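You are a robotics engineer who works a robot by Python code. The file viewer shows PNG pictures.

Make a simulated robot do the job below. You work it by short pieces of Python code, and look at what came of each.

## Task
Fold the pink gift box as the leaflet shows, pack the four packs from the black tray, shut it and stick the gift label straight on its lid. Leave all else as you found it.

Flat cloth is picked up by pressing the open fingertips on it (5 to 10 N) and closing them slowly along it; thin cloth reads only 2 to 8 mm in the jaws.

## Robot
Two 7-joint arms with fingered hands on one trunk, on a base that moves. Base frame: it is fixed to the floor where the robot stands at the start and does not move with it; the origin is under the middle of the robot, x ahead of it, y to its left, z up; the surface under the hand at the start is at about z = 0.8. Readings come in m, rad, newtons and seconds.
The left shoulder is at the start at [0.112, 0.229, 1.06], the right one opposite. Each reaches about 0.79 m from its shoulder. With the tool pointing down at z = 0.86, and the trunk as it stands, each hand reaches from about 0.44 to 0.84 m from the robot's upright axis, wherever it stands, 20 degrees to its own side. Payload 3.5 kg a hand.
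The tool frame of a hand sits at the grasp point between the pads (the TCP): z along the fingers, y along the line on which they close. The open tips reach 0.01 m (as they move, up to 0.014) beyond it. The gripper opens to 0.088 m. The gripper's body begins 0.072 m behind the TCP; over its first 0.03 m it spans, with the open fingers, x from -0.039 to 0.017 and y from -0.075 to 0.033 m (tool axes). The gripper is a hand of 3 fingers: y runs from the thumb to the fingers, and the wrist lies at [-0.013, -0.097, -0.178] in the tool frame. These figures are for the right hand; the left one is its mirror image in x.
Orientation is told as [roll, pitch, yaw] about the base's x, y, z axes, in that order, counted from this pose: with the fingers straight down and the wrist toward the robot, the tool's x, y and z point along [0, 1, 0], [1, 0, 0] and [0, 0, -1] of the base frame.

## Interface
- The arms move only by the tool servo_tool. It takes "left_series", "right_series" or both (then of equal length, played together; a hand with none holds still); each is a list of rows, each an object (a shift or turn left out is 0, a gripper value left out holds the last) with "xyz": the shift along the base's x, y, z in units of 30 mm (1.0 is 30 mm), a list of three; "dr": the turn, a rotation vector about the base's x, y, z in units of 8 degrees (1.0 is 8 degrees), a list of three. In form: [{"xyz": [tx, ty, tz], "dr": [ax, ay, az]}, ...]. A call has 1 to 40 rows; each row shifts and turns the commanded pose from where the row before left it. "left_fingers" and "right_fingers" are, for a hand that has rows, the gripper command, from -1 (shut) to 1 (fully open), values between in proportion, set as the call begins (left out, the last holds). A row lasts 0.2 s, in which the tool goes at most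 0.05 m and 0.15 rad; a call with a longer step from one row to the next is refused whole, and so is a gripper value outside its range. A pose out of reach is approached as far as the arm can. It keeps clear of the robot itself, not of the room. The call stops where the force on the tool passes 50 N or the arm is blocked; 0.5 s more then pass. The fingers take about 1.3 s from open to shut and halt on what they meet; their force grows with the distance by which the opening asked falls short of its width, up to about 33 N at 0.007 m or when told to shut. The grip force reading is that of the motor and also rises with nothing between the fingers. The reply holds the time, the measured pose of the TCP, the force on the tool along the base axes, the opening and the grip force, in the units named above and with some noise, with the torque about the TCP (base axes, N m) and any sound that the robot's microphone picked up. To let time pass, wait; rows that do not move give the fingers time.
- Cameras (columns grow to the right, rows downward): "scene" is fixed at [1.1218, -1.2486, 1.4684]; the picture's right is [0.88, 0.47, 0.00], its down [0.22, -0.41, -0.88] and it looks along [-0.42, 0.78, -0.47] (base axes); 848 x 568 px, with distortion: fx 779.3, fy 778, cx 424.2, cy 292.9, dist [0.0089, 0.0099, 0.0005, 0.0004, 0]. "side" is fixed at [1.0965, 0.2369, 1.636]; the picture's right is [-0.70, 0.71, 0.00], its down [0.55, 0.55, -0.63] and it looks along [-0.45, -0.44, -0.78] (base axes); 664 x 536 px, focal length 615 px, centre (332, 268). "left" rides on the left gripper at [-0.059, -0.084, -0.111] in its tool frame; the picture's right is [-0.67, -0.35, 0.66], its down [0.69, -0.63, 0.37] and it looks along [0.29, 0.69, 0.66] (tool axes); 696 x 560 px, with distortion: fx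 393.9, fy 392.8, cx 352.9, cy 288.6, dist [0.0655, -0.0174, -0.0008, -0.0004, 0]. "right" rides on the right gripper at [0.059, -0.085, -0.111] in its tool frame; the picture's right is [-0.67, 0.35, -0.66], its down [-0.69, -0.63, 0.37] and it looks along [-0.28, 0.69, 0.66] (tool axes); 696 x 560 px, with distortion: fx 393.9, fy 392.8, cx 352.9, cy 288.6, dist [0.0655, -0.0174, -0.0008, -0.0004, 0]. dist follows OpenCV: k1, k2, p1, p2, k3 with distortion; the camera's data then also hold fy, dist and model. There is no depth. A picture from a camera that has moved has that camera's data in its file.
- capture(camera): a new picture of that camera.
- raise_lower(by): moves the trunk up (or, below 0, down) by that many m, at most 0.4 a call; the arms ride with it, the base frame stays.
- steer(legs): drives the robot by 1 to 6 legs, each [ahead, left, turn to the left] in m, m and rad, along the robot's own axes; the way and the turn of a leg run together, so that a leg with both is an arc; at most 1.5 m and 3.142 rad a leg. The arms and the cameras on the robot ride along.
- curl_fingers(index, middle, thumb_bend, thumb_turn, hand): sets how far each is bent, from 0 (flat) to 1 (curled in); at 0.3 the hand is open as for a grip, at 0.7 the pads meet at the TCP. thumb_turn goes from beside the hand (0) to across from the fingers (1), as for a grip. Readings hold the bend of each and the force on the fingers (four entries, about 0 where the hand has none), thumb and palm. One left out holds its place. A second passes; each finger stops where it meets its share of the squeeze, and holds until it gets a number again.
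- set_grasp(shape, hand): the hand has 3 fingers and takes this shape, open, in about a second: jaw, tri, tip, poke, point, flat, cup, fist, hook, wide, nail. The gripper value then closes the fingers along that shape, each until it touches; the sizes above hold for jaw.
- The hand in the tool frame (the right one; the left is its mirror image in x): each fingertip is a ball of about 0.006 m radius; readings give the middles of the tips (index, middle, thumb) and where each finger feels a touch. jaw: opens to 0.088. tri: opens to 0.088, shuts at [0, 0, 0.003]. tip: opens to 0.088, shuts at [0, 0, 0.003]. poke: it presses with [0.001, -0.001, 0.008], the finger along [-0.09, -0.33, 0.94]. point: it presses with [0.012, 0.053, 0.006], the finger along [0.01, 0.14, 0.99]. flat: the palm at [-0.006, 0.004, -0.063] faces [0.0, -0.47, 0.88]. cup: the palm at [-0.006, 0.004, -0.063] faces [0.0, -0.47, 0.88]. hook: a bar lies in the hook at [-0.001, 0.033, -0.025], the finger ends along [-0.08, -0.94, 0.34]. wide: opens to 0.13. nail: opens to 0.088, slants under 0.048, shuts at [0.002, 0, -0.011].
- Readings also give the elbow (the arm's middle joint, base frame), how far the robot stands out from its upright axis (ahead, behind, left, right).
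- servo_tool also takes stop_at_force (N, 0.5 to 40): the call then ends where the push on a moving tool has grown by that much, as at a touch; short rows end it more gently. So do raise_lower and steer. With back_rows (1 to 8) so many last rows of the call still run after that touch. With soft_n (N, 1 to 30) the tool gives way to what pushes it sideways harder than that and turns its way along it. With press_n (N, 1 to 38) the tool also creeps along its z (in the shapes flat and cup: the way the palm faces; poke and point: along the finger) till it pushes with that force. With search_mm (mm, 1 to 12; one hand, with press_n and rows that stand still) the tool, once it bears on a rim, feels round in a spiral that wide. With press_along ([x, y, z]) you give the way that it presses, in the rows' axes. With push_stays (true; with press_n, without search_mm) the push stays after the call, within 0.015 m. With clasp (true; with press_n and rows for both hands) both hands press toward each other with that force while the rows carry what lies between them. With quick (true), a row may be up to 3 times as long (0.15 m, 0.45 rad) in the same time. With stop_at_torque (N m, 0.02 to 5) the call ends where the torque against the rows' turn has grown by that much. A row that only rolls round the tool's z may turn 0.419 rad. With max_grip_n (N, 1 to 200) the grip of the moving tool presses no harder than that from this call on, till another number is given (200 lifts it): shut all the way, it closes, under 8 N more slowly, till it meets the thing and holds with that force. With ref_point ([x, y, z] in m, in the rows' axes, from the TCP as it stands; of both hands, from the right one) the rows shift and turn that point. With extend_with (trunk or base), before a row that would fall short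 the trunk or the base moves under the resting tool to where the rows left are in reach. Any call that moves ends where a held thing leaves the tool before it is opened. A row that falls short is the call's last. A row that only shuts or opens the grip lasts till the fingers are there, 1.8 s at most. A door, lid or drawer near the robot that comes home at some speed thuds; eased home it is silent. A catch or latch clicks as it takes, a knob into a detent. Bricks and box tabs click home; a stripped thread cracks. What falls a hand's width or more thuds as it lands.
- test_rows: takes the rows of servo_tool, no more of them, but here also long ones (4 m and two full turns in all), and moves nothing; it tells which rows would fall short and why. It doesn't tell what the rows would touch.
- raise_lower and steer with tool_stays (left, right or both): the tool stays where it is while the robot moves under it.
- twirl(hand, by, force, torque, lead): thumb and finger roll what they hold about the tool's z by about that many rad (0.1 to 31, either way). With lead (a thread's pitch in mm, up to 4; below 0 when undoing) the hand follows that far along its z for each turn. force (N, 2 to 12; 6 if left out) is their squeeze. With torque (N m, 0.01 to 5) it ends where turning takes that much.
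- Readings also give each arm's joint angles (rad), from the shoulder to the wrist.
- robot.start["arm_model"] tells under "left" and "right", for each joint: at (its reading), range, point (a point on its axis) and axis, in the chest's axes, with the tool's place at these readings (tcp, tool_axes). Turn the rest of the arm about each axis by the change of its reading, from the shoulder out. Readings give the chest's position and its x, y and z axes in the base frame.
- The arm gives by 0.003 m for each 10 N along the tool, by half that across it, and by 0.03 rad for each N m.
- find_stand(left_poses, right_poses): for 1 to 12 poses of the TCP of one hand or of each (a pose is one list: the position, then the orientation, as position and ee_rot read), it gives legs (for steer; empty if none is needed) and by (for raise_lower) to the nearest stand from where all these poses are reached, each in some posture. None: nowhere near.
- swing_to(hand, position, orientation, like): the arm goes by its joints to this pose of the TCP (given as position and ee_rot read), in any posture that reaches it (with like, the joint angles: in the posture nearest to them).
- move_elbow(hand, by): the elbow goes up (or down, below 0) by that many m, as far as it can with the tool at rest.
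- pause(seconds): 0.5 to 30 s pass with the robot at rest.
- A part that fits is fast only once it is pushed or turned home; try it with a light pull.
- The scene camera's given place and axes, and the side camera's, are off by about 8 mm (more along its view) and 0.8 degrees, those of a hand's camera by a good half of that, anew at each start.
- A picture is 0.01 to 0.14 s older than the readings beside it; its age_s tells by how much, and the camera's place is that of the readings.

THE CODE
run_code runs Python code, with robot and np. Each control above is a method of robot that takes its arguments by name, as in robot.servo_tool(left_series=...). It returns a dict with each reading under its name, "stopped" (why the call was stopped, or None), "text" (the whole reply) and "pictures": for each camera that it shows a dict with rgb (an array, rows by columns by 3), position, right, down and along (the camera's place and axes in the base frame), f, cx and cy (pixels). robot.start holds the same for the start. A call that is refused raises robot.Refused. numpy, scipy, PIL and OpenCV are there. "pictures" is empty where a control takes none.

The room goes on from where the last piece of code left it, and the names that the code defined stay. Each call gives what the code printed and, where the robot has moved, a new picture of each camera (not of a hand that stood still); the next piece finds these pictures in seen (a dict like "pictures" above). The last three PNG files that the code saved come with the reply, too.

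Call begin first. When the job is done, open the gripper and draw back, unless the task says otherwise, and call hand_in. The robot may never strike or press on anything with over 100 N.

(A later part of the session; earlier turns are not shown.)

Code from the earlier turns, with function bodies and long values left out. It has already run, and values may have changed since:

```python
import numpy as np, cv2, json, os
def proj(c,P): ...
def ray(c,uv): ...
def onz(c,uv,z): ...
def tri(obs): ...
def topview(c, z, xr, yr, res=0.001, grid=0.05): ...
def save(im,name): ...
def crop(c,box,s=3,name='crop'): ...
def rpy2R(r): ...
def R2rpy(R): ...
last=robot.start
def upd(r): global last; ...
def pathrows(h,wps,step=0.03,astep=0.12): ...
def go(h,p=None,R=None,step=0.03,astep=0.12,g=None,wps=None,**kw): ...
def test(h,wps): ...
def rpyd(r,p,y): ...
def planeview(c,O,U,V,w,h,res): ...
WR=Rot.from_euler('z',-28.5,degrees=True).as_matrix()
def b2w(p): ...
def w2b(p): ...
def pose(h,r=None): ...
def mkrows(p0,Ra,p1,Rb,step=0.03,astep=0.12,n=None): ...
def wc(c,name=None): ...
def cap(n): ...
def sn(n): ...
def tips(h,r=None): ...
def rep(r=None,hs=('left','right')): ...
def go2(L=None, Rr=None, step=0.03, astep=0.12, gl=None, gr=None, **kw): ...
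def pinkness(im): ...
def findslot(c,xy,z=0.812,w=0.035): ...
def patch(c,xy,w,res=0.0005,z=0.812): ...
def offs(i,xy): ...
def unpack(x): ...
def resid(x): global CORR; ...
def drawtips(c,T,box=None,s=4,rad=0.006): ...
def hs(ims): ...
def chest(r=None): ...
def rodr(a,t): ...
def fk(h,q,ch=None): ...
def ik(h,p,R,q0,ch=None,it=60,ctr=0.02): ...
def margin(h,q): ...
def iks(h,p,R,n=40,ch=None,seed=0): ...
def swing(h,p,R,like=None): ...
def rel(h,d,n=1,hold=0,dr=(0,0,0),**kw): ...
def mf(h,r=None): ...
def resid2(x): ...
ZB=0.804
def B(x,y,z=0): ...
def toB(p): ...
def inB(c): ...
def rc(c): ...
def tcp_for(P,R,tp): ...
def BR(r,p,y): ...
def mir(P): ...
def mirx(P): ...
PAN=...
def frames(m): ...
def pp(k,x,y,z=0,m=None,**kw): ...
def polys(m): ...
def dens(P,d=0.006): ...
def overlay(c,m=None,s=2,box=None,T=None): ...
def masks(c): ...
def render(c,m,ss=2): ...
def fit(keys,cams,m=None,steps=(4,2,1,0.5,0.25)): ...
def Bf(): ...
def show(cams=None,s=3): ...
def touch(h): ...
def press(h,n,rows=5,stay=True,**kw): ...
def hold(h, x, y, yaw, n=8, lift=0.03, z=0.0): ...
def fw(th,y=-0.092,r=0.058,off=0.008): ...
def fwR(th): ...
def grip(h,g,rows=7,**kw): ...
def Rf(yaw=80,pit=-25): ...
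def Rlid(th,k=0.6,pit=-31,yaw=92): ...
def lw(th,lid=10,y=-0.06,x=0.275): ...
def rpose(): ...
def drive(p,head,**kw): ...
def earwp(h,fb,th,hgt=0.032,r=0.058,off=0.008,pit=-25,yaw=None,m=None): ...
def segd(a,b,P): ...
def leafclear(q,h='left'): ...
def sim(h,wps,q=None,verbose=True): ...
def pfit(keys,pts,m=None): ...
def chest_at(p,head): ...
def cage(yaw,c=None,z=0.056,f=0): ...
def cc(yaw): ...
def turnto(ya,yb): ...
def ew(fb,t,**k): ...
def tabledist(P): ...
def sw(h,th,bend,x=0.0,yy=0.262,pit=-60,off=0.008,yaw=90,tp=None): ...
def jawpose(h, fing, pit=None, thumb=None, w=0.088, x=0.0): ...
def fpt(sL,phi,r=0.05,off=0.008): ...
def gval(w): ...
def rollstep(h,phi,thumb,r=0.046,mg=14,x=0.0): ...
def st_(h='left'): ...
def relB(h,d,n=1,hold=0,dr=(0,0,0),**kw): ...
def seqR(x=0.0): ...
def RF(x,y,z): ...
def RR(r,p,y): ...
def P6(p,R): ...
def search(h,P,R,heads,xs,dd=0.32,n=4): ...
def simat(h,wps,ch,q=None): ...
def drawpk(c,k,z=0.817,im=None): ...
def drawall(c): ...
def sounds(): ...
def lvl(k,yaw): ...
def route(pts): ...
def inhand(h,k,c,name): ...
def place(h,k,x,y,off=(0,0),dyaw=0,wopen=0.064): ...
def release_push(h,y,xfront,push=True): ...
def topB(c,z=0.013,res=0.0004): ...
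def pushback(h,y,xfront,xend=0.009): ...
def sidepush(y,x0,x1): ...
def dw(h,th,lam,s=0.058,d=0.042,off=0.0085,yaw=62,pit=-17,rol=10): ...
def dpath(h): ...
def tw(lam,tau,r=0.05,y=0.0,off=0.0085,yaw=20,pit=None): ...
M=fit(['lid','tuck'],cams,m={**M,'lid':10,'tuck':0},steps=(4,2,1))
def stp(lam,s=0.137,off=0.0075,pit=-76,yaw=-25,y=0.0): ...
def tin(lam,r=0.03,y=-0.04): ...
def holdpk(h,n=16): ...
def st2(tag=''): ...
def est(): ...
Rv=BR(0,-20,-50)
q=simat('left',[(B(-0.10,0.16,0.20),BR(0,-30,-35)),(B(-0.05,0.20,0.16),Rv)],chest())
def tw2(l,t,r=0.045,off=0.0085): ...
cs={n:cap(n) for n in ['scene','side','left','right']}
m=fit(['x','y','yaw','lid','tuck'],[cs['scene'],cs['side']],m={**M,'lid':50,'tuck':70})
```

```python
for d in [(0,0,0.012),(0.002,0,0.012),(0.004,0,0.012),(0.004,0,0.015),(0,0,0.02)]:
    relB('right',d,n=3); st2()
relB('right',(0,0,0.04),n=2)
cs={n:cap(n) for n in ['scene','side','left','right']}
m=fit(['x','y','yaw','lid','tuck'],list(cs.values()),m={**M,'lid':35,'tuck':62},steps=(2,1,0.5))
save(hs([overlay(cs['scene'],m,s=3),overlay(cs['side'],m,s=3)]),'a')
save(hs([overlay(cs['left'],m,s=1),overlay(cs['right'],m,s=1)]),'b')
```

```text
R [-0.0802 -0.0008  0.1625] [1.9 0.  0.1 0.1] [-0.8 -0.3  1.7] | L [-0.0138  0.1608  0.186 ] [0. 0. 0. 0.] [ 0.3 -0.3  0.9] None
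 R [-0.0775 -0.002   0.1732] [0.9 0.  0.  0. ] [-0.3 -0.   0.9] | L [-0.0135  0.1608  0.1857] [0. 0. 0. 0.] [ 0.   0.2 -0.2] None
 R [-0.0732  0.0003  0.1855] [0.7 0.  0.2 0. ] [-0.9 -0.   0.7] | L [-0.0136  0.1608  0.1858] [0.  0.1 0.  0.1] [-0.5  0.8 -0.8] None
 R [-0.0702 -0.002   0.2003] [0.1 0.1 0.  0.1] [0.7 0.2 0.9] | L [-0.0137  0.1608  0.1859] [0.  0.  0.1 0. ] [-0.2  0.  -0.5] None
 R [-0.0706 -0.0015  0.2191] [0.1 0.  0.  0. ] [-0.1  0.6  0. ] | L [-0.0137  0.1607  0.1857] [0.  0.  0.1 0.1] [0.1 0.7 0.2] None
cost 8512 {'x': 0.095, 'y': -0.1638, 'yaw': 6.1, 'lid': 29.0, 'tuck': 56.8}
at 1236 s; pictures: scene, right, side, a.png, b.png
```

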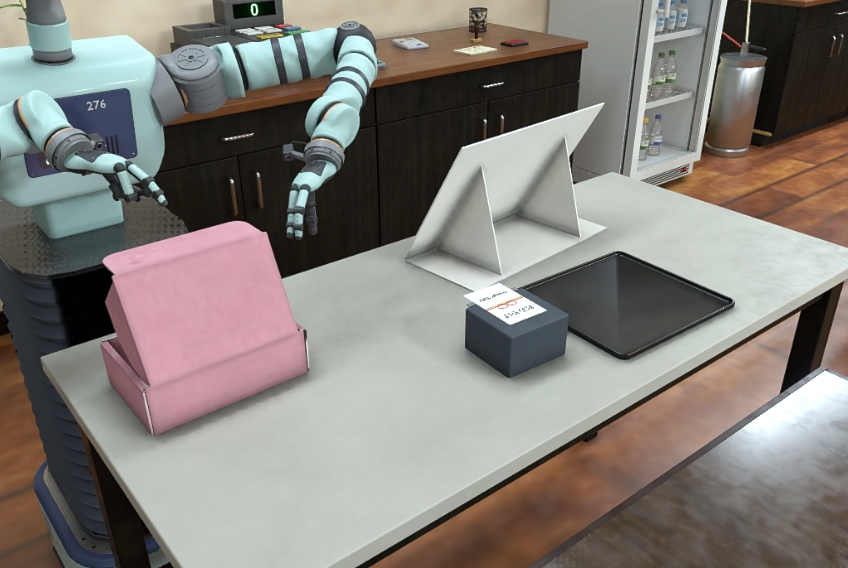

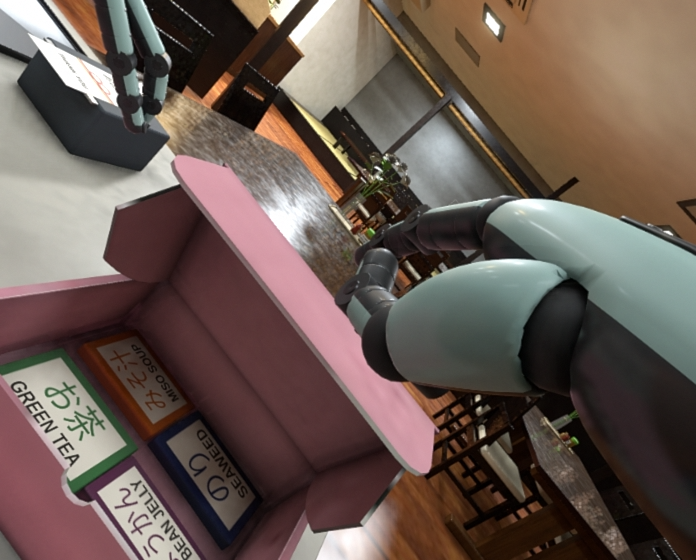

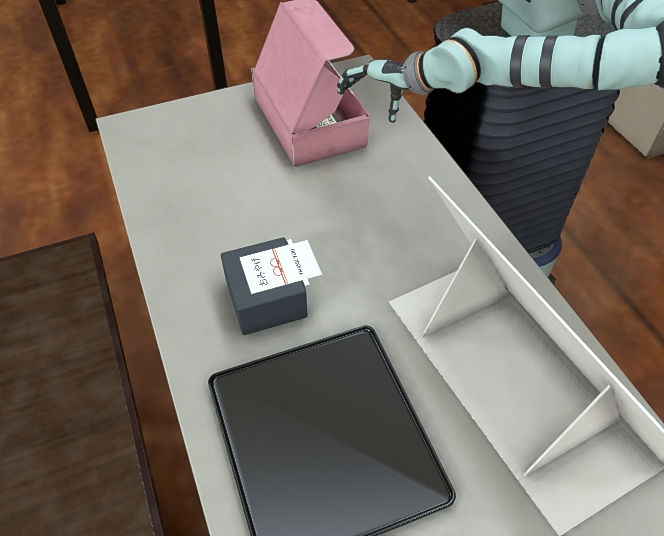

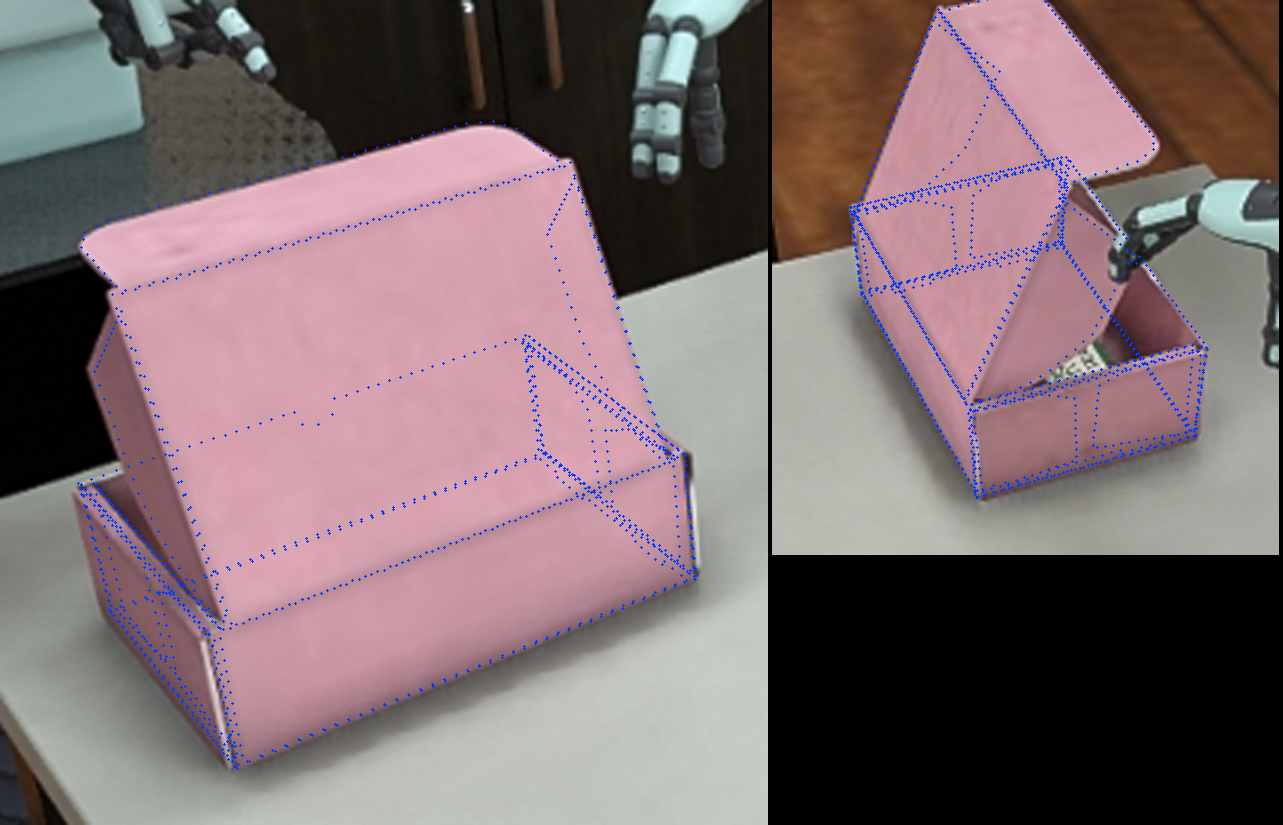

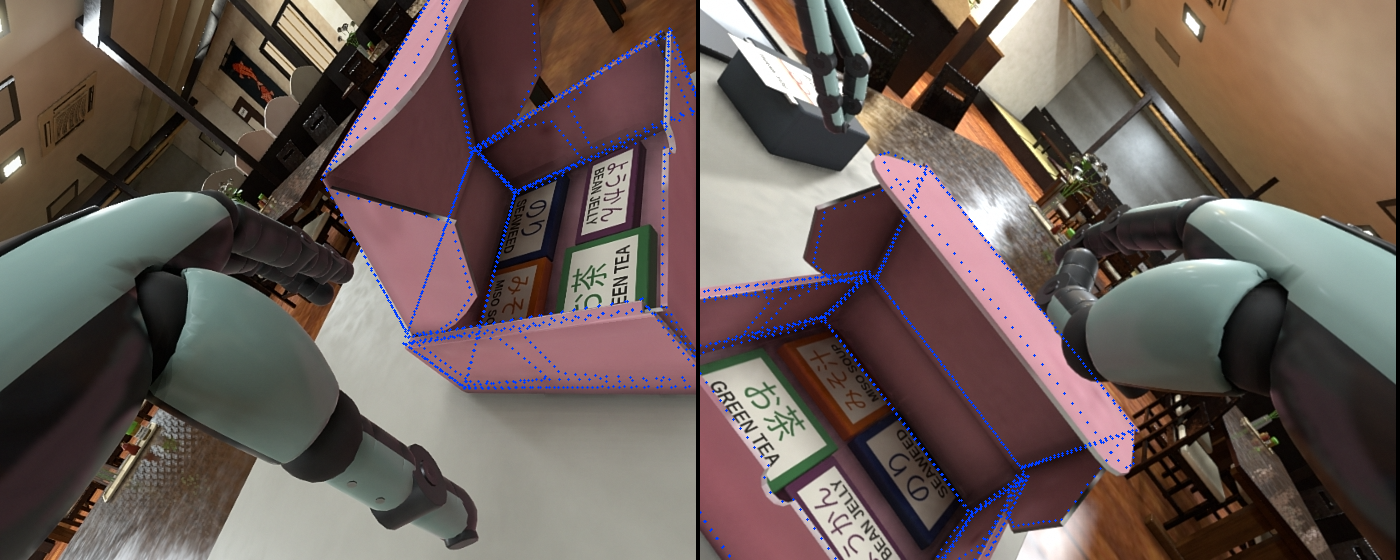

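```python
M.update(x=0.0957,y=-0.1642,yaw=6.4,lid=29,tuck=57,dL=88,dR=88)
Rbr=Bf()[1]@rodr((0,1,0),np.radians(12))@rpyd(0,-15,-72)
Pbr=B(0.0935,0.08,0.055)
print('cam',toB(Pbr+Rbr@[-0.059,-0.084,-0.111]).round(3),'wrist',toB(Pbr+Rbr@[0.013,-0.097,-0.178]).round(3),'thumb shaft',toB(Pbr+Rbr@[0,-0.022,-0.018]).round(3))
wpL=[(B(0.04,0.22,0.15),BR(0,-18,-60)),(B(0.115,0.18,0.09),Rbr),(B(0.115,0.08,0.055),Rbr),(Pbr,Rbr)]
simat('left',wpL,chest())
YC=0.068; DD=0.066
def cg(l,t,r,lift=0.0,pmax=10,yaw=0,D=DD):
    from scipy.optimize import brentq
    Pt=pp('tuck',0.31+r,YC,-0.008-lift,lid=l,tuck=t)
    d=brentq(lambda d:np.linalg.norm(pp('lid',0.31-d,YC,-0.008-lift,lid=l)-Pt)-D,0.0,0.1)
    v=Bf()[1].T@(pp('lid',0.31-d,YC,-0.008-lift,lid=l)-Pt); pit=min(pmax,-np.degrees(np.arctan2(v[2],v[0])))
    R=BR(0,pit,yaw); return (tcp_for(Pt,R,[0,-D/2,0.002]),R),round(d,3),round(pit,1)
seq=[(29,57,0.046),(35,68,0.045),(42,78,0.044),(50,90,0.043),(57,98,0.042),(62,99,0.041),(67,99,0.040),(72,98,0.038),(76,96,0.029)]
for a in seq: print(a,cg(*a)[1:],toB(cg(*a)[0][0]).round(3))
simat('right',[(cg(*seq[0])[0][0]+[0,0,0.04],cg(*seq[0])[0][1])]+[cg(*a)[0] for a in seq],chest())
```

```text
cam [0.023 0.166 0.157] wrist [0.094 0.217 0.205] thumb shaft [0.088 0.105 0.068]
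[ 1.2   1.29 -1.07  1.59  2.39 -0.78 -0.62] e0.000 d0.452 elb [-0.23  0.28  1.12] wr [0.03 0.18 1.09] leaf 0.073 zmin 1.12
[ 1.42  0.63 -1.1   0.46  2.73 -1.55 -0.79] e0.000 d0.585 elb [-0.11  0.13  1.09] wr [0.17 0.16 1.04] leaf 0.066 zmin 1.09
[ 1.44  0.43 -1.14  0.4   2.65 -1.36 -0.81] e0.000 d0.587 elb [-0.1   0.07  1.07] wr [0.19 0.06 1.01] leaf 0.116 zmin 1.07
[ 1.38  0.59 -1.19  0.76  2.58 -1.19 -0.72] e0.000 d0.567 elb [-0.11  0.12  1.07] wr [0.16 0.06 1.01] leaf 0.156 zmin 1.07
(29, 57, 0.046) (0.02, 10) [-0.003  0.068  0.217]
(35, 68, 0.045) (0.024, 10) [-0.017  0.068  0.195]
(42, 78, 0.044) (0.029, np.float64(1.6)) [-0.028  0.068  0.176]
(50, 90, 0.043) (0.036, np.float64(-8.3)) [-0.036  0.068  0.154]
(57, 98, 0.042) (0.042, np.float64(-14.7)) [-0.039  0.068  0.135]
(62, 99, 0.041) (0.044, np.float64(-18.4)) [-0.043  0.068  0.124]
(67, 99, 0.04) (0.045, np.float64(-22.2)) [-0.047  0.068  0.114]
(72, 98, 0.038) (0.046, np.float64(-24.7)) [-0.049  0.068  0.103]
(76, 96, 0.029) (0.051, np.float64(-18.7)) [-0.048  0.068  0.098]
[ 1.85  0.41 -1.12  1.34  1.88 -2.    1.93] e0.000 d0.496 elb [-0.04 -0.39  1.19] wr [ 0.02 -0.12  1.25] leaf 0.363 zmin 1.15
[ 1.78  0.4  -1.14  1.38  1.79 -1.95  1.94] e0.000 d0.489 elb [-0.04 -0.39  1.17] wr [ 0.02 -0.12  1.21] leaf 0.352 zmin 1.17
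[ 1.74  0.41 -1.17  1.46  1.76 -1.94  2.  ] e0.000 d0.476 elb [-0.04 -0.4   1.16] wr [ 0.01 -0.12  1.19] leaf 0.352 zmin 1.16
[ 1.71  0.44 -1.23  1.64  1.59 -1.93  2.15] e0.000 d0.444 elb [-0.04 -0.41  1.15] wr [-0.03 -0.12  1.16] leaf 0.352 zmin 1.15
[ 1.68  0.43 -1.33  1.77  1.39 -1.95  2.32] e0.000 d0.417 elb [-0.04 -0.41  1.14] wr [-0.07 -0.13  1.12] leaf 0.355 zmin 1.14
[ 1.65  0.41 -1.4   1.83  1.26 -2.    2.43] e0.000 d0.405 elb [-0.04 -0.41  1.12] wr [-0.09 -0.13  1.09] leaf 0.356 zmin 1.12
[ 1.63  0.4  -1.45  1.85  1.18 -2.04  2.5 ] e0.000 d0.399 elb [-0.04 -0.41  1.11] wr [-0.1  -0.13  1.07] leaf 0.355 zmin 1.11
[ 1.6   0.37 -1.49  1.87  1.11 -2.08  2.57] e0.000 d0.396 elb [-0.04 -0.4   1.1 ] wr [-0.11 -0.13  1.05] leaf 0.354 zmin 1.10
[ 1.58  0.36 -1.53  1.87  1.06 -2.11  2.62] e0.000 d0.395 elb [-0.04 -0.4   1.1 ] wr [-0.12 -0.13  1.03] leaf 0.354 zmin 1.10
[ 1.59  0.37 -1.5   1.84  1.12 -2.02  2.53] e0.000 d0.402 elb [-0.04 -0.4   1.1 ] wr [-0.11 -0.13  1.04] leaf 0.352 zmin 1.10
at 1236 s; pictures: none, as the robot has not moved
```

```python
upd(robot.raise_lower(by=-0.04,tool_stays='both')); rep()
grip('left',-1,7,max_grip_n=8)
wpL=[(B(0.03,0.19,0.15),BR(0,-16,-58)),(B(0.095,0.15,0.11),Rbr),(B(0.106,0.09,0.095),Rbr),(B(0.104,0.08,0.056),Rbr)]
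simat('left',wpL+[(Pbr,Rbr)],chest())
simat('right',[(cg(*seq[0],yaw=15)[0][0]+[0,0,0.04],cg(*seq[0],yaw=15)[0][1])]+[cg(*a,yaw=15)[0] for a in seq[::2]],chest())
print([j['range'] for j in robot.start['arm_model']['right']['joints']] if 'joints' in robot.start['arm_model']['right'] else robot.start['arm_model']['right'].keys())
```

```text
t 1237.7 stopped None
left [0.0353 0.032  0.9751] [  0.  -20.3 -42.8] F [-0.2 -1.  -0.1] w 0.0833 g 0.1 ff [0.1, 0.0, 0.1, 0.1, 0.0, 0.0] elb [-0.3   0.31  1.16]
right [-0.0098 -0.205   1.0412] [  0.3 -26.6  26.7] F [ 0.1  0.6 -0.5] w 0.0807 g 0.0 ff [0.0, 0.0, 0.1, 0.0, 0.1, 0.0] elb [-0.05 -0.48  0.97]
  > stops so far: 1
[ 1.4   1.39 -1.15  1.79  2.22 -0.74 -0.3 ] e0.000 d0.413 elb [-0.22  0.29  1.12] wr [0.03 0.15 1.1 ] leaf 0.103 zmin 1.12
[ 1.49  0.91 -1.13  1.05  2.64 -1.32 -0.53] e0.000 d0.538 elb [-0.12  0.2   1.07] wr [0.16 0.13 1.06] leaf 0.084 zmin 1.07
[ 1.52  0.76 -1.17  0.96  2.57 -1.24 -0.52] e0.000 d0.547 elb [-0.1   0.16  1.06] wr [0.18 0.07 1.05] leaf 0.097 zmin 1.06
[ 1.47  0.71 -1.17  0.93  2.54 -1.19 -0.59] e0.000 d0.550 elb [-0.1   0.15  1.04] wr [0.17 0.06 1.01] leaf 0.130 zmin 1.04
[ 1.45  0.75 -1.18  1.02  2.52 -1.14 -0.56] e0.000 d0.541 elb [-0.1   0.16  1.04] wr [0.16 0.06 1.01] leaf 0.127 zmin 1.04
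[ 1.69  0.16 -0.5   1.35  1.82 -2.64  1.89] e0.000 d0.495 elb [-0.03 -0.34  1.07] wr [ 0.03 -0.12  1.25] leaf 0.367 zmin 0.98
[ 1.58  0.13 -0.51  1.41  1.71 -2.6   1.85] e0.000 d0.485 elb [-0.04 -0.34  1.04] wr [ 0.03 -0.12  1.21] leaf 0.365 zmin 1.04
[ 1.39  0.13 -0.59  1.69  1.5  -2.55  1.88] e0.000 d0.432 elb [-0.05 -0.36  0.98] wr [-0.02 -0.14  1.16] leaf 0.365 zmin 0.98
[ 1.21  0.21 -0.78  1.95  1.01 -2.24  1.77] e0.000 d0.378 elb [-0.07 -0.4   0.93] wr [-0.08 -0.16  1.09] leaf 0.365 zmin 0.93
[ 1.16  0.27 -0.92  2.02  0.77 -2.1   1.78] e0.000 d0.360 elb [-0.07 -0.42  0.92] wr [-0.1  -0.16  1.05] leaf 0.365 zmin 0.92
[ 1.14  0.26 -0.92  2.    0.81 -2.1   1.78] e0.000 d0.367 elb [-0.07 -0.42  0.92] wr [-0.1  -0.16  1.04] leaf 0.365 zmin 0.92
dict_keys(['at', 'range', 'point', 'axis', 'slides', 'tcp', 'tool_axes'])
at 1242 s; pictures: scene, left, side
```

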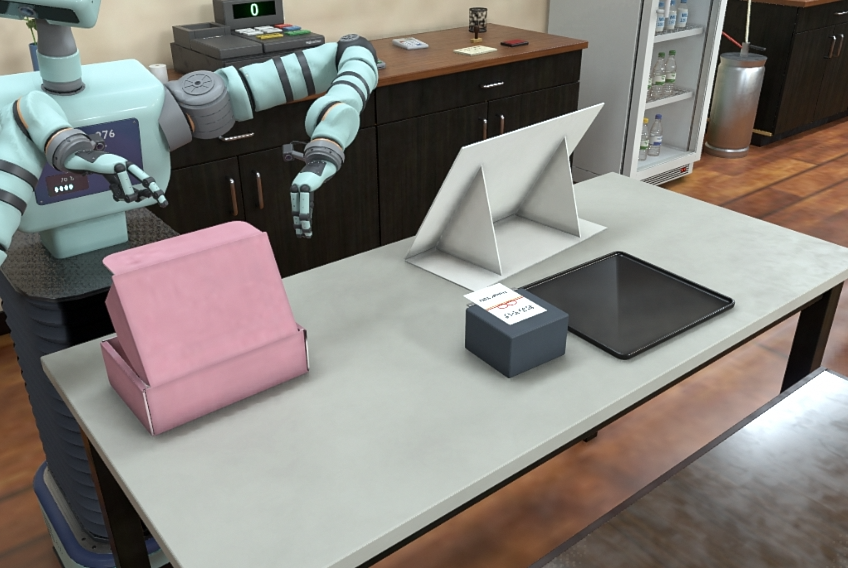

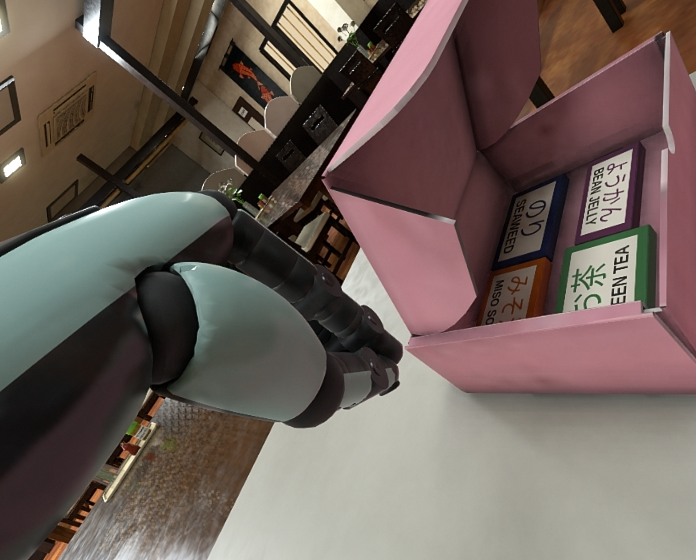

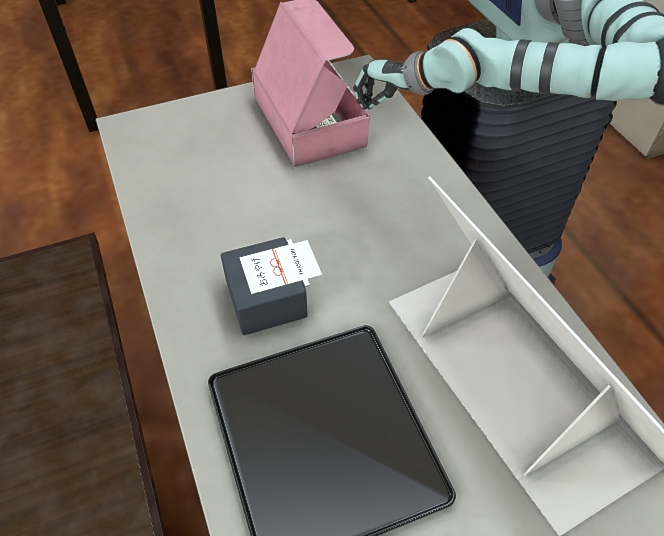

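```python
print(robot.start['arm_model']['right']['range'])
upd(robot.move_elbow(hand='right',by=0.15))
relB('right',(0,0,0.04),n=2)
upd(robot.set_grasp(shape='jaw',hand='right')); grip('right',gval(0.054),5,max_grip_n=20)
print(np.round(last['right_fingertips'],4))
for w_ in wpL:
    r=go('left',*w_,step=0.02); print(toB(pose('left')[0]).round(4),np.round(last['left_finger forces'],1),'leaf',round(leafclear(last['left_joint angles']),3) if True else '',r['stopped'])
    if r['stopped']: break
go('left',Pbr,Rbr,step=0.004); rep(); print(toB(tips('left')).round(4))
cs={n:cap(n) for n in ['scene','side','left','right']}
save(hs([overlay(cs['scene'],s=3),overlay(cs['side'],s=3)]),'a')
```

```text
[[-1.15192, 2.96706], [-0.40143, 2.56563], [-2.56563, 2.56563], [0.03491, 2.51327], [-2.86234, 2.86234], [-2.86234, 2.86234], [-3.00197, 3.00197]]
[[ 0.0053  0.033   0.0028]
 [-0.0088  0.0324  0.0033]
 [-0.0003 -0.0338  0.0032]]
[0.033  0.1881 0.149 ] [0.  0.  0.1 0.  0.  0. ] leaf 0.103 None
[0.0935 0.1477 0.1109] [0.1 0.1 0.  0.  0.  0.1] leaf 0.09 None
[0.1055 0.0911 0.0955] [0.  0.1 0.  0.1 0.1 0. ] leaf 0.123 None
[0.1037 0.0818 0.0568] [0.1 0.  0.  0.1 0.  0. ] leaf 0.126 None
t 1252.4 stopped None
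left [ 0.1811 -0.0752  0.8577] [-11.5 -11.1 -62.9] F [ 0.6 -0.1  0. ] w 0.0001 g 8.0 ff [0.0, 0.1, 0.0, 0.1, 0.0, 0.0] elb [-0.11  0.16  1.03]
right [-0.0074 -0.2049  1.0815] [  0.4 -26.6  26.7] F [0.3 0.3 0.3] w 0.0561 g 0.1 ff [0.0, 0.0, 0.1, 0.0, 0.0, 0.0] elb [-0.02 -0.5   1.04]
  > left joints allow a turn about the tool's z of: [0.349, -2.793]
  > stops so far: 1
[[0.0907 0.0752 0.0524]
 [0.1039 0.0797 0.0501]
 [0.0942 0.0827 0.0511]]
at 1252 s; pictures: scene, right, left, side, a.png
```

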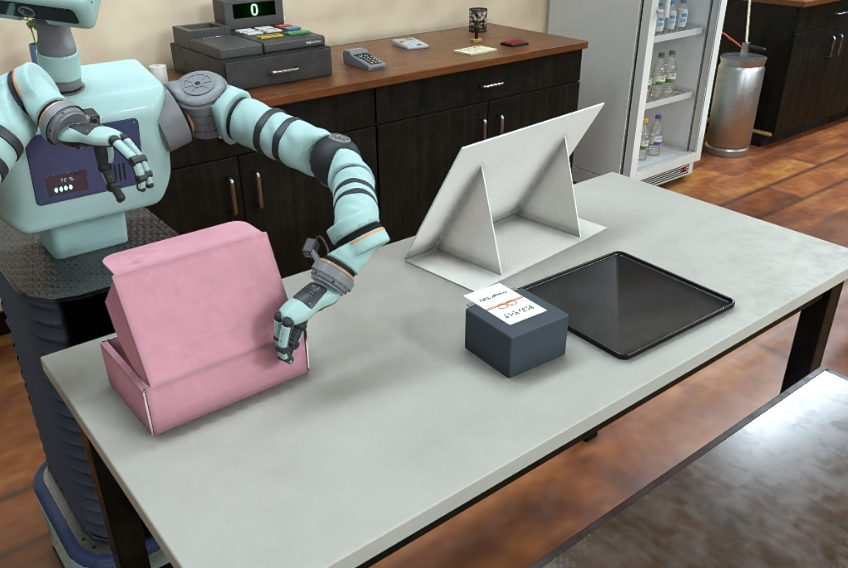

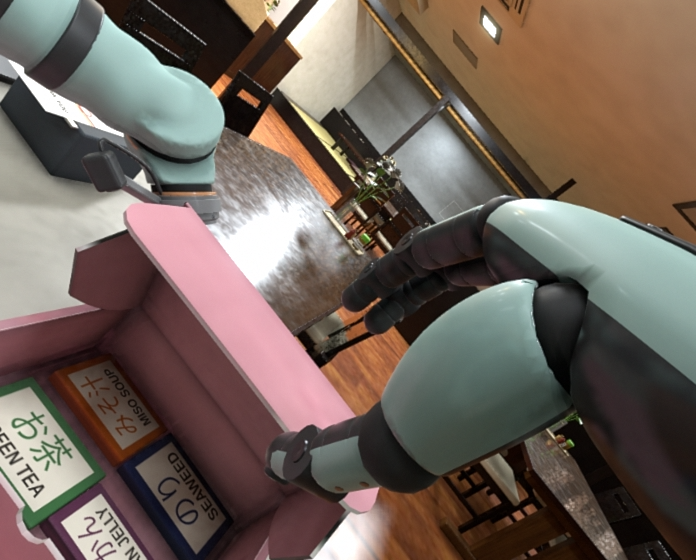

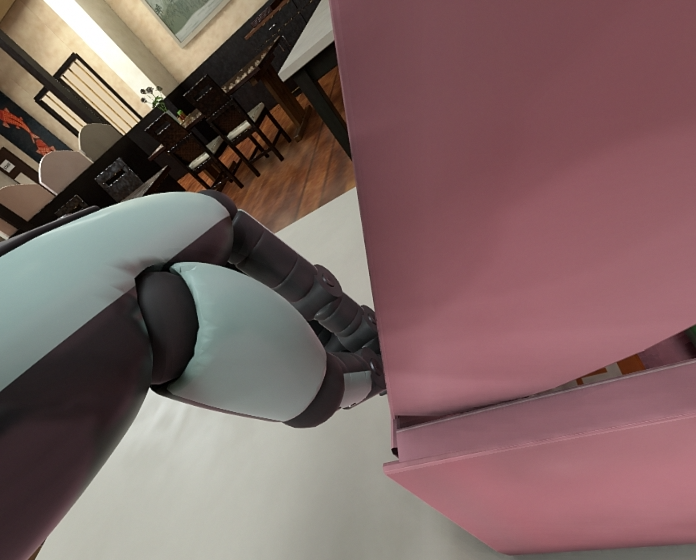

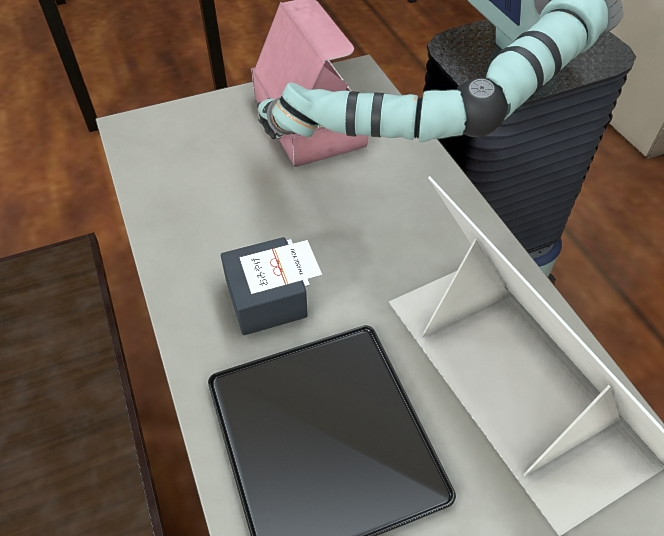

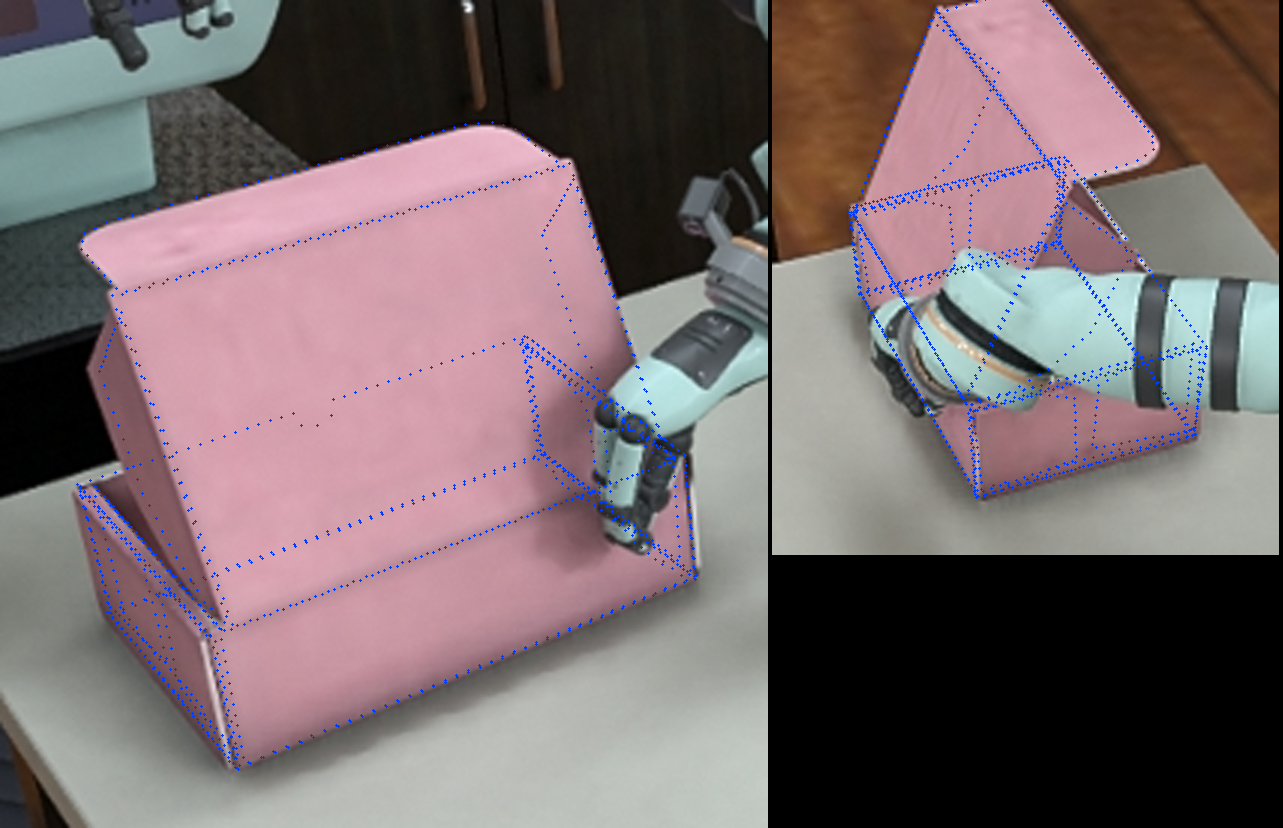

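```python
YC=0.072
from scipy.optimize import brentq
def est2():
    T_=toB(tips('right')); 
    def dl(l):
        a=toB(pp('lid',0.155,0,0,lid=l)); n=toB(pp('lid',0.155,0,1,lid=l))-a; return max((T_[0]-a)@n,(T_[1]-a)@n)+0.008
    l=brentq(dl,-10,120)
    def dt(t):
        a=toB(pp('tuck',0.31,0,0,lid=l,tuck=t)); n=toB(pp('tuck',0.31,0,1,lid=l,tuck=t))-a; return (T_[2]-a)@n+0.008
    t=brentq(dt,0,150); a=toB(pp('tuck',0.31,0,0,lid=l,tuck=t))
    return round(l,1),round(t,1),round(float(np.linalg.norm((T_[2]-a)[[0,2]])),4)
def st3(tag=''):
    print(tag,'est',est2(),'thumb',toB(tips('right'))[2].round(4),np.round(last['right_finger forces'],1)[[0,1,4,5]],(np.array(last['right_wrist_force'])@WR@Bf()[1]).round(1),'| L',np.round(last['left_finger forces'],1)[[0,1,4,5]],last['stopped'],last.get('sound',''))
def cgy(*a,**k): return cg(*a,yaw=10,D=0.0657,**k)[0]
p0,Rg=cgy(*seq[0],pmax=6)
go('right',wps=[(p0+[0,0,0.05],Rg),(p0+[0,0,0.012],Rg)],step=0.02); st3('above')
for a,pm in [((29,58,0.045),6),((35,68,0.044),6),((42,78,0.043),6),((50,90,0.042),6),((56,97,0.041),6)]:
    r=go('right',*cgy(*a,pmax=pm),step=0.006,astep=0.05); st3(a)
    if r['stopped'] or max(last['right_finger forces'])>9: break
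cs={n:cap(n) for n in ['scene','side','left','right']}
m=fit(['x','y','yaw','lid','tuck'],list(cs.values()),m={**M,'lid':55,'tuck':92},steps=(2,1,0.5))
save(hs([overlay(cs['scene'],m,s=3),overlay(cs['side'],m,s=3)]),'a')
save(hs([overlay(cs['left'],m,s=1),overlay(cs['right'],m,s=1)]),'b')
```

```text
above est (23.9, 58.8, 0.0629) thumb [-0.0387  0.0723  0.2317] [0. 0. 0. 0.] [0.5 0.1 0.9] | L [0. 0. 0. 0.] None 
(29, 58, 0.045) est (24.7, 70.5, 0.0555) thumb [-0.0353  0.0716  0.2179] [0.1 0.  0.  0.1] [ 0.6 -1.   0.7] | L [0.1 0.1 0.  0. ] None 
(35, 68, 0.044) est (34.2, 70.3, 0.0494) thumb [-0.0517  0.0698  0.198 ] [0.  0.  1.3 0. ] [-1.1  0.1  0.4] | L [0. 0. 0. 0.] None 
(42, 78, 0.043) est (42.8, 72.9, 0.0439) thumb [-0.0632  0.0715  0.1769] [0.1 0.  1.7 0. ] [-1.6 -1.2  2.1] | L [0.  0.  0.1 0. ] None 
(50, 90, 0.042) est (50.6, 87.2, 0.0414) thumb [-0.0686  0.0724  0.1487] [0.2 0.1 3.2 0. ] [-1.5  0.6  2.8] | L [0.  0.  0.2 0.1] None 
(56, 97, 0.041) est (57.0, 94.7, 0.041) thumb [-0.0721  0.0699  0.1279] [0.3 0.1 4.  0.1] [-2.4  1.   3. ] | L [0.1 0.1 0.8 0. ] None 
cost 3324 {'x': 0.0967, 'y': -0.1602, 'yaw': 5.4, 'lid': 56.5, 'tuck': 87.5}
at 1261 s; pictures: scene, right, side, a.png, b.png
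```

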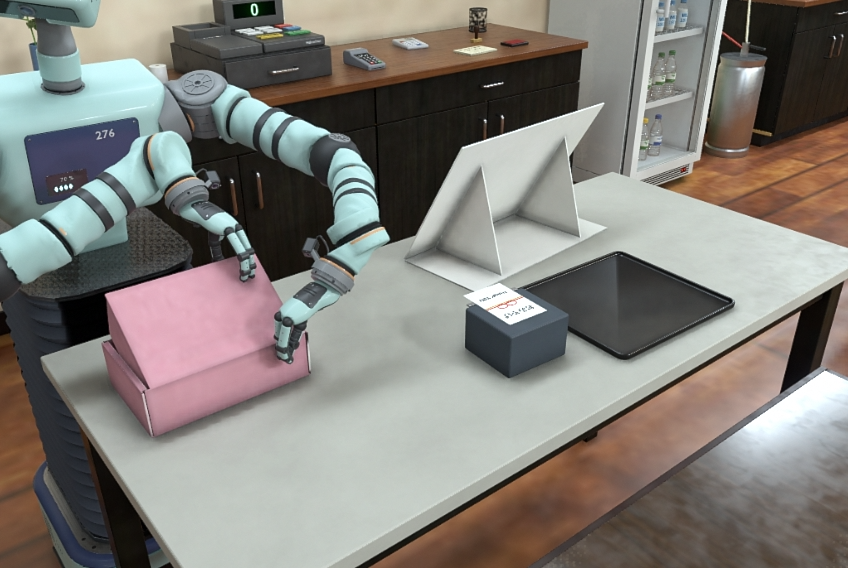

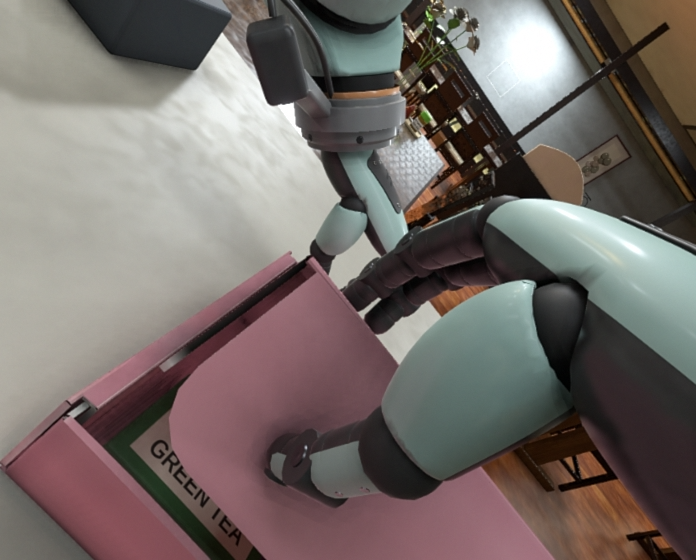

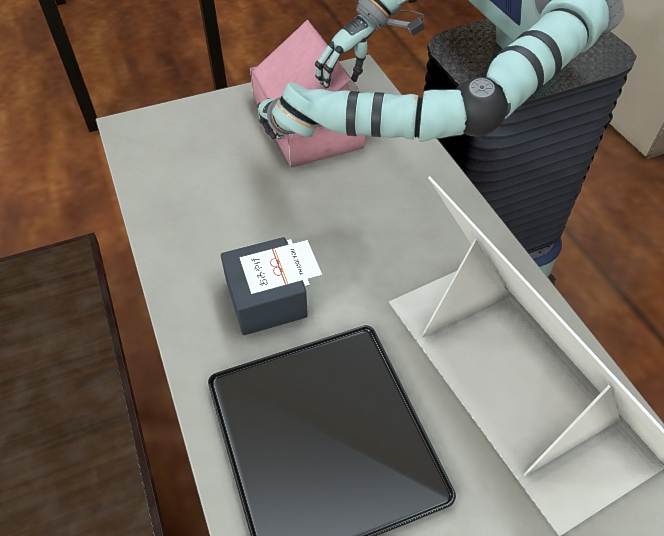

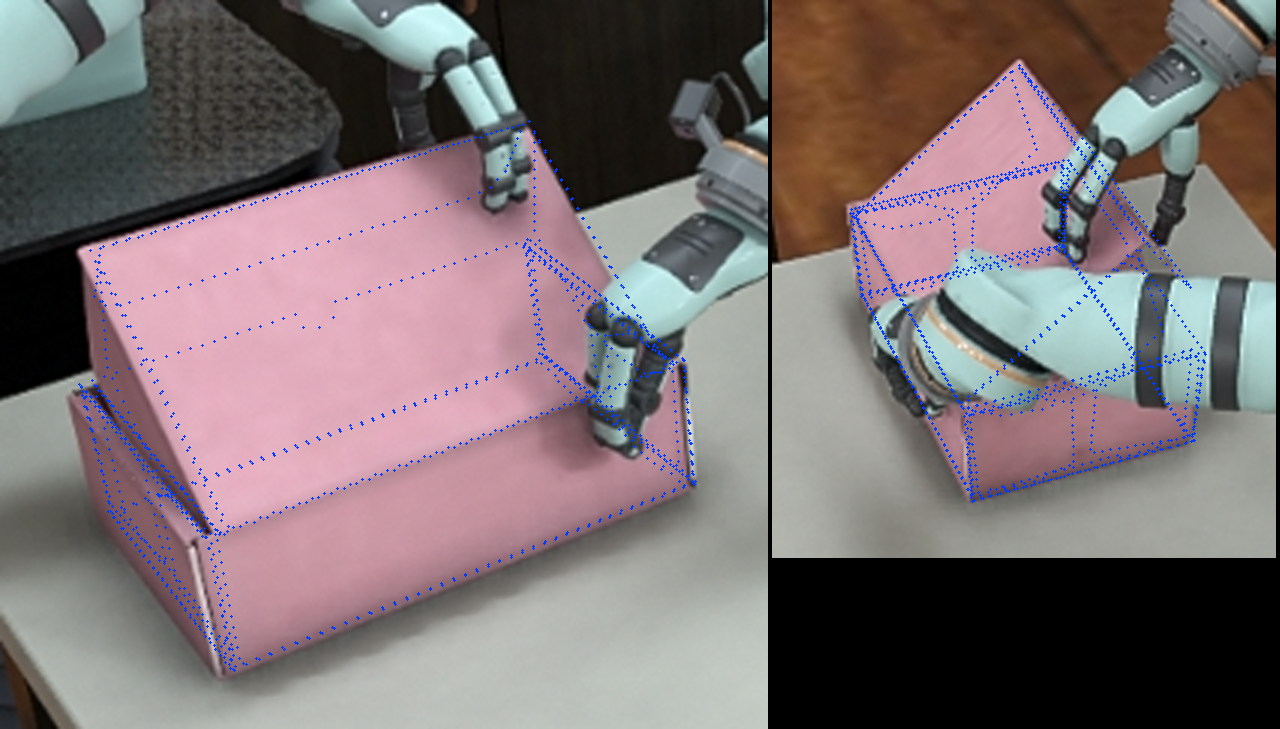

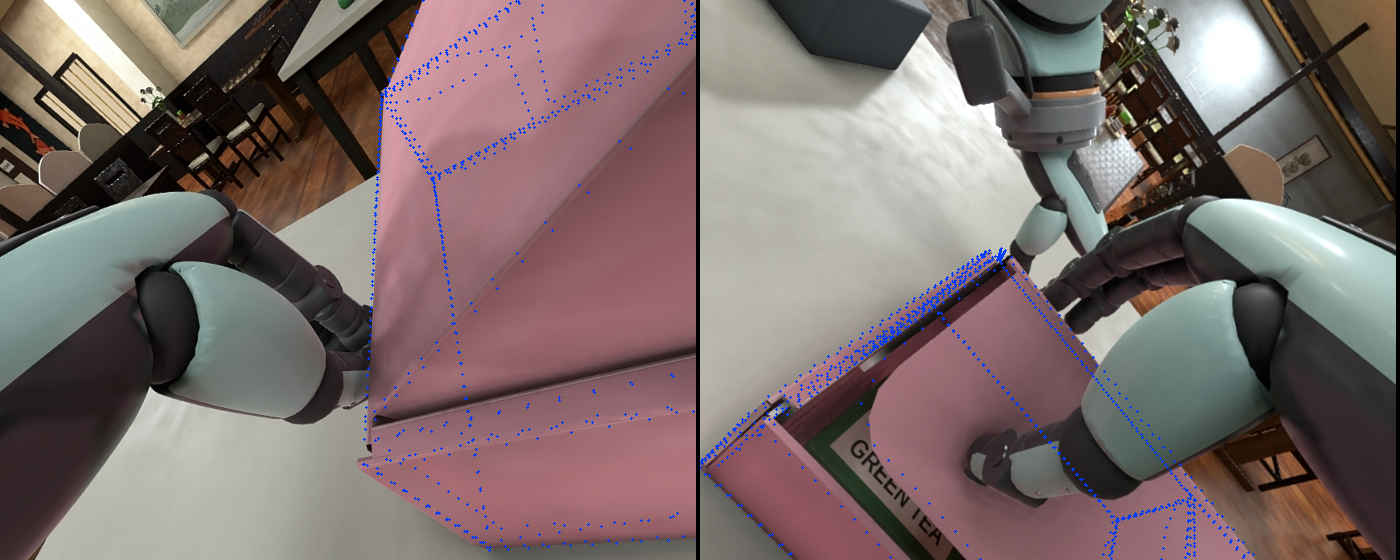

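```python
m=fit(['x','y','yaw','lid'],[cs['scene'],cs['side']],m={**M,'x':0.099,'lid':56.5,'tuck':88},steps=(2,1,0.5,0.25))
print(touch('left'),toB(tips('left')).round(4),touch('right'))
save(crop(cs['right'],(0,330,330,560),4,None),'a')
```

```text
cost 1340 {'x': 0.1015, 'y': -0.1665, 'yaw': 4.8, 'lid': 53.1}
[None, None, [0.0843, 0.0966, 0.0696]] [[0.0888 0.074  0.0527]
 [0.1035 0.0801 0.0492]
 [0.0941 0.0831 0.0515]] [[-0.0111, 0.0872, 0.1375], None, [-0.067, 0.0692, 0.124]]
at 1261 s; pictures: a.png
```

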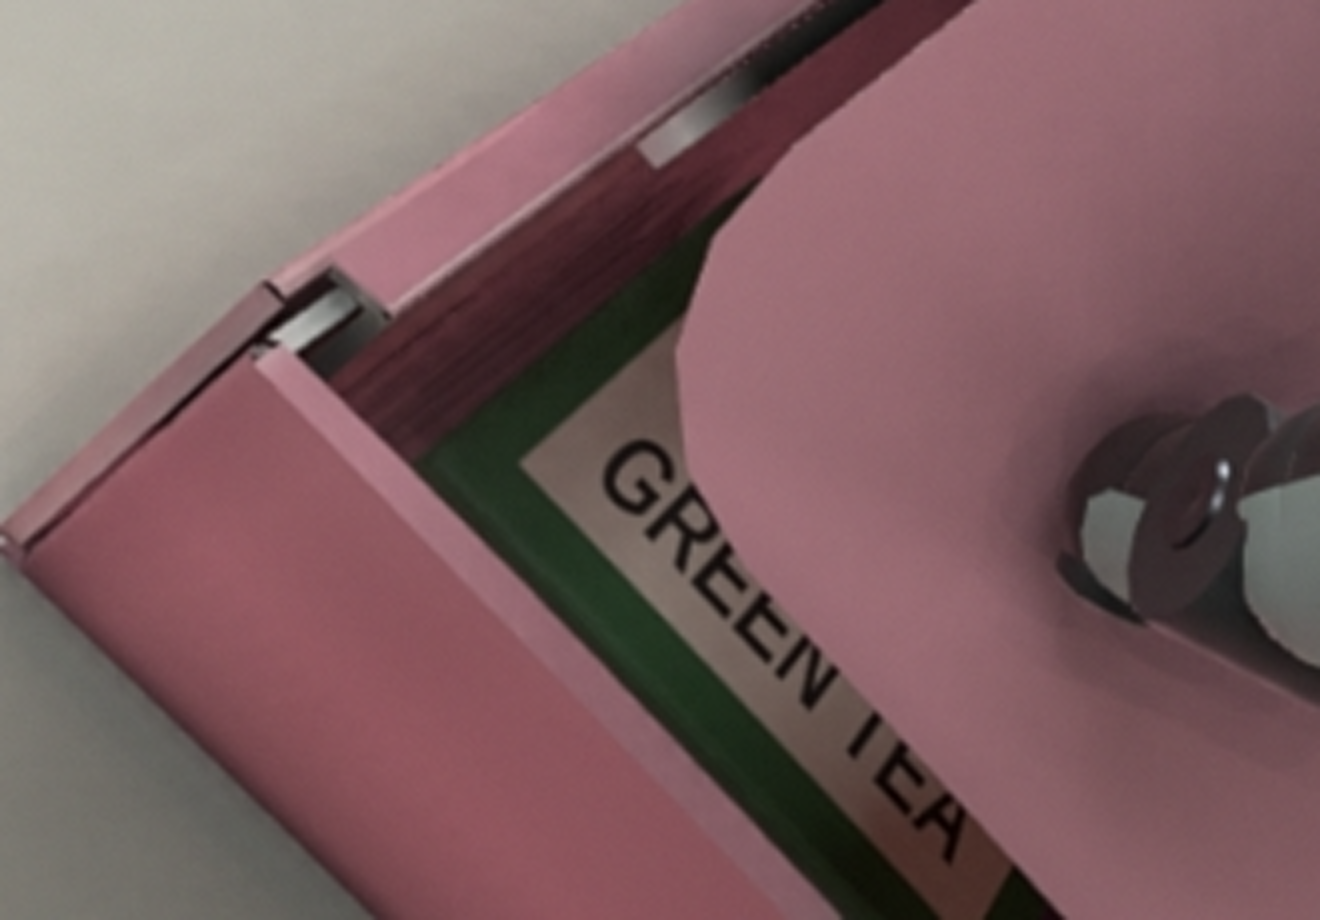

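```python
c=cs['right']
def ray2(c,uv):
    a=toB(onz(c,uv,ZB+0.05)); a=np.array(a).reshape(3); o=toB(c['position']); return o,a-o
for uv in [(75,418),(210,558.7)]: print('wall inner top',toB(onz(c,uv,ZB+0.073)).round(4))
for uv in [(187.5,475),(265,558.7)]:
    o,d=ray2(c,uv); print('tuck tip ray',[(o+d*(z-o[2])/d[2]).round(4).tolist() for z in (0.095,0.10,0.105)])
save(crop(c,(260,220,460,400),5,None),'a')
m=fit(['x','y','yaw','lid','tuck','back','front'],list(cs.values()),m={**M,'x':0.1,'y':-0.164,'yaw':5,'lid':53,'tuck':88,'back':92},steps=(2,1,0.5))
save(hs([overlay(cs['left'],m,s=1),overlay(cs['right'],m,s=1)]),'b')
```

```text
wall inner top [[-0.0781  0.1199  0.073 ]]
wall inner top [[-0.0798  0.053   0.073 ]]
tuck tip ray [[-0.0779, 0.0836, 0.095], [-0.0806, 0.0848, 0.1], [-0.0832, 0.086, 0.105]]
tuck tip ray [[-0.0787, 0.0453, 0.095], [-0.0813, 0.048, 0.1], [-0.0839, 0.0507, 0.105]]
cost 3023 {'x': 0.0995, 'y': -0.16, 'yaw': 5.4, 'lid': 53.0, 'tuck': 88.8, 'back': 92.0, 'front': 80.5}
at 1261 s; pictures: a.png, b.png
```

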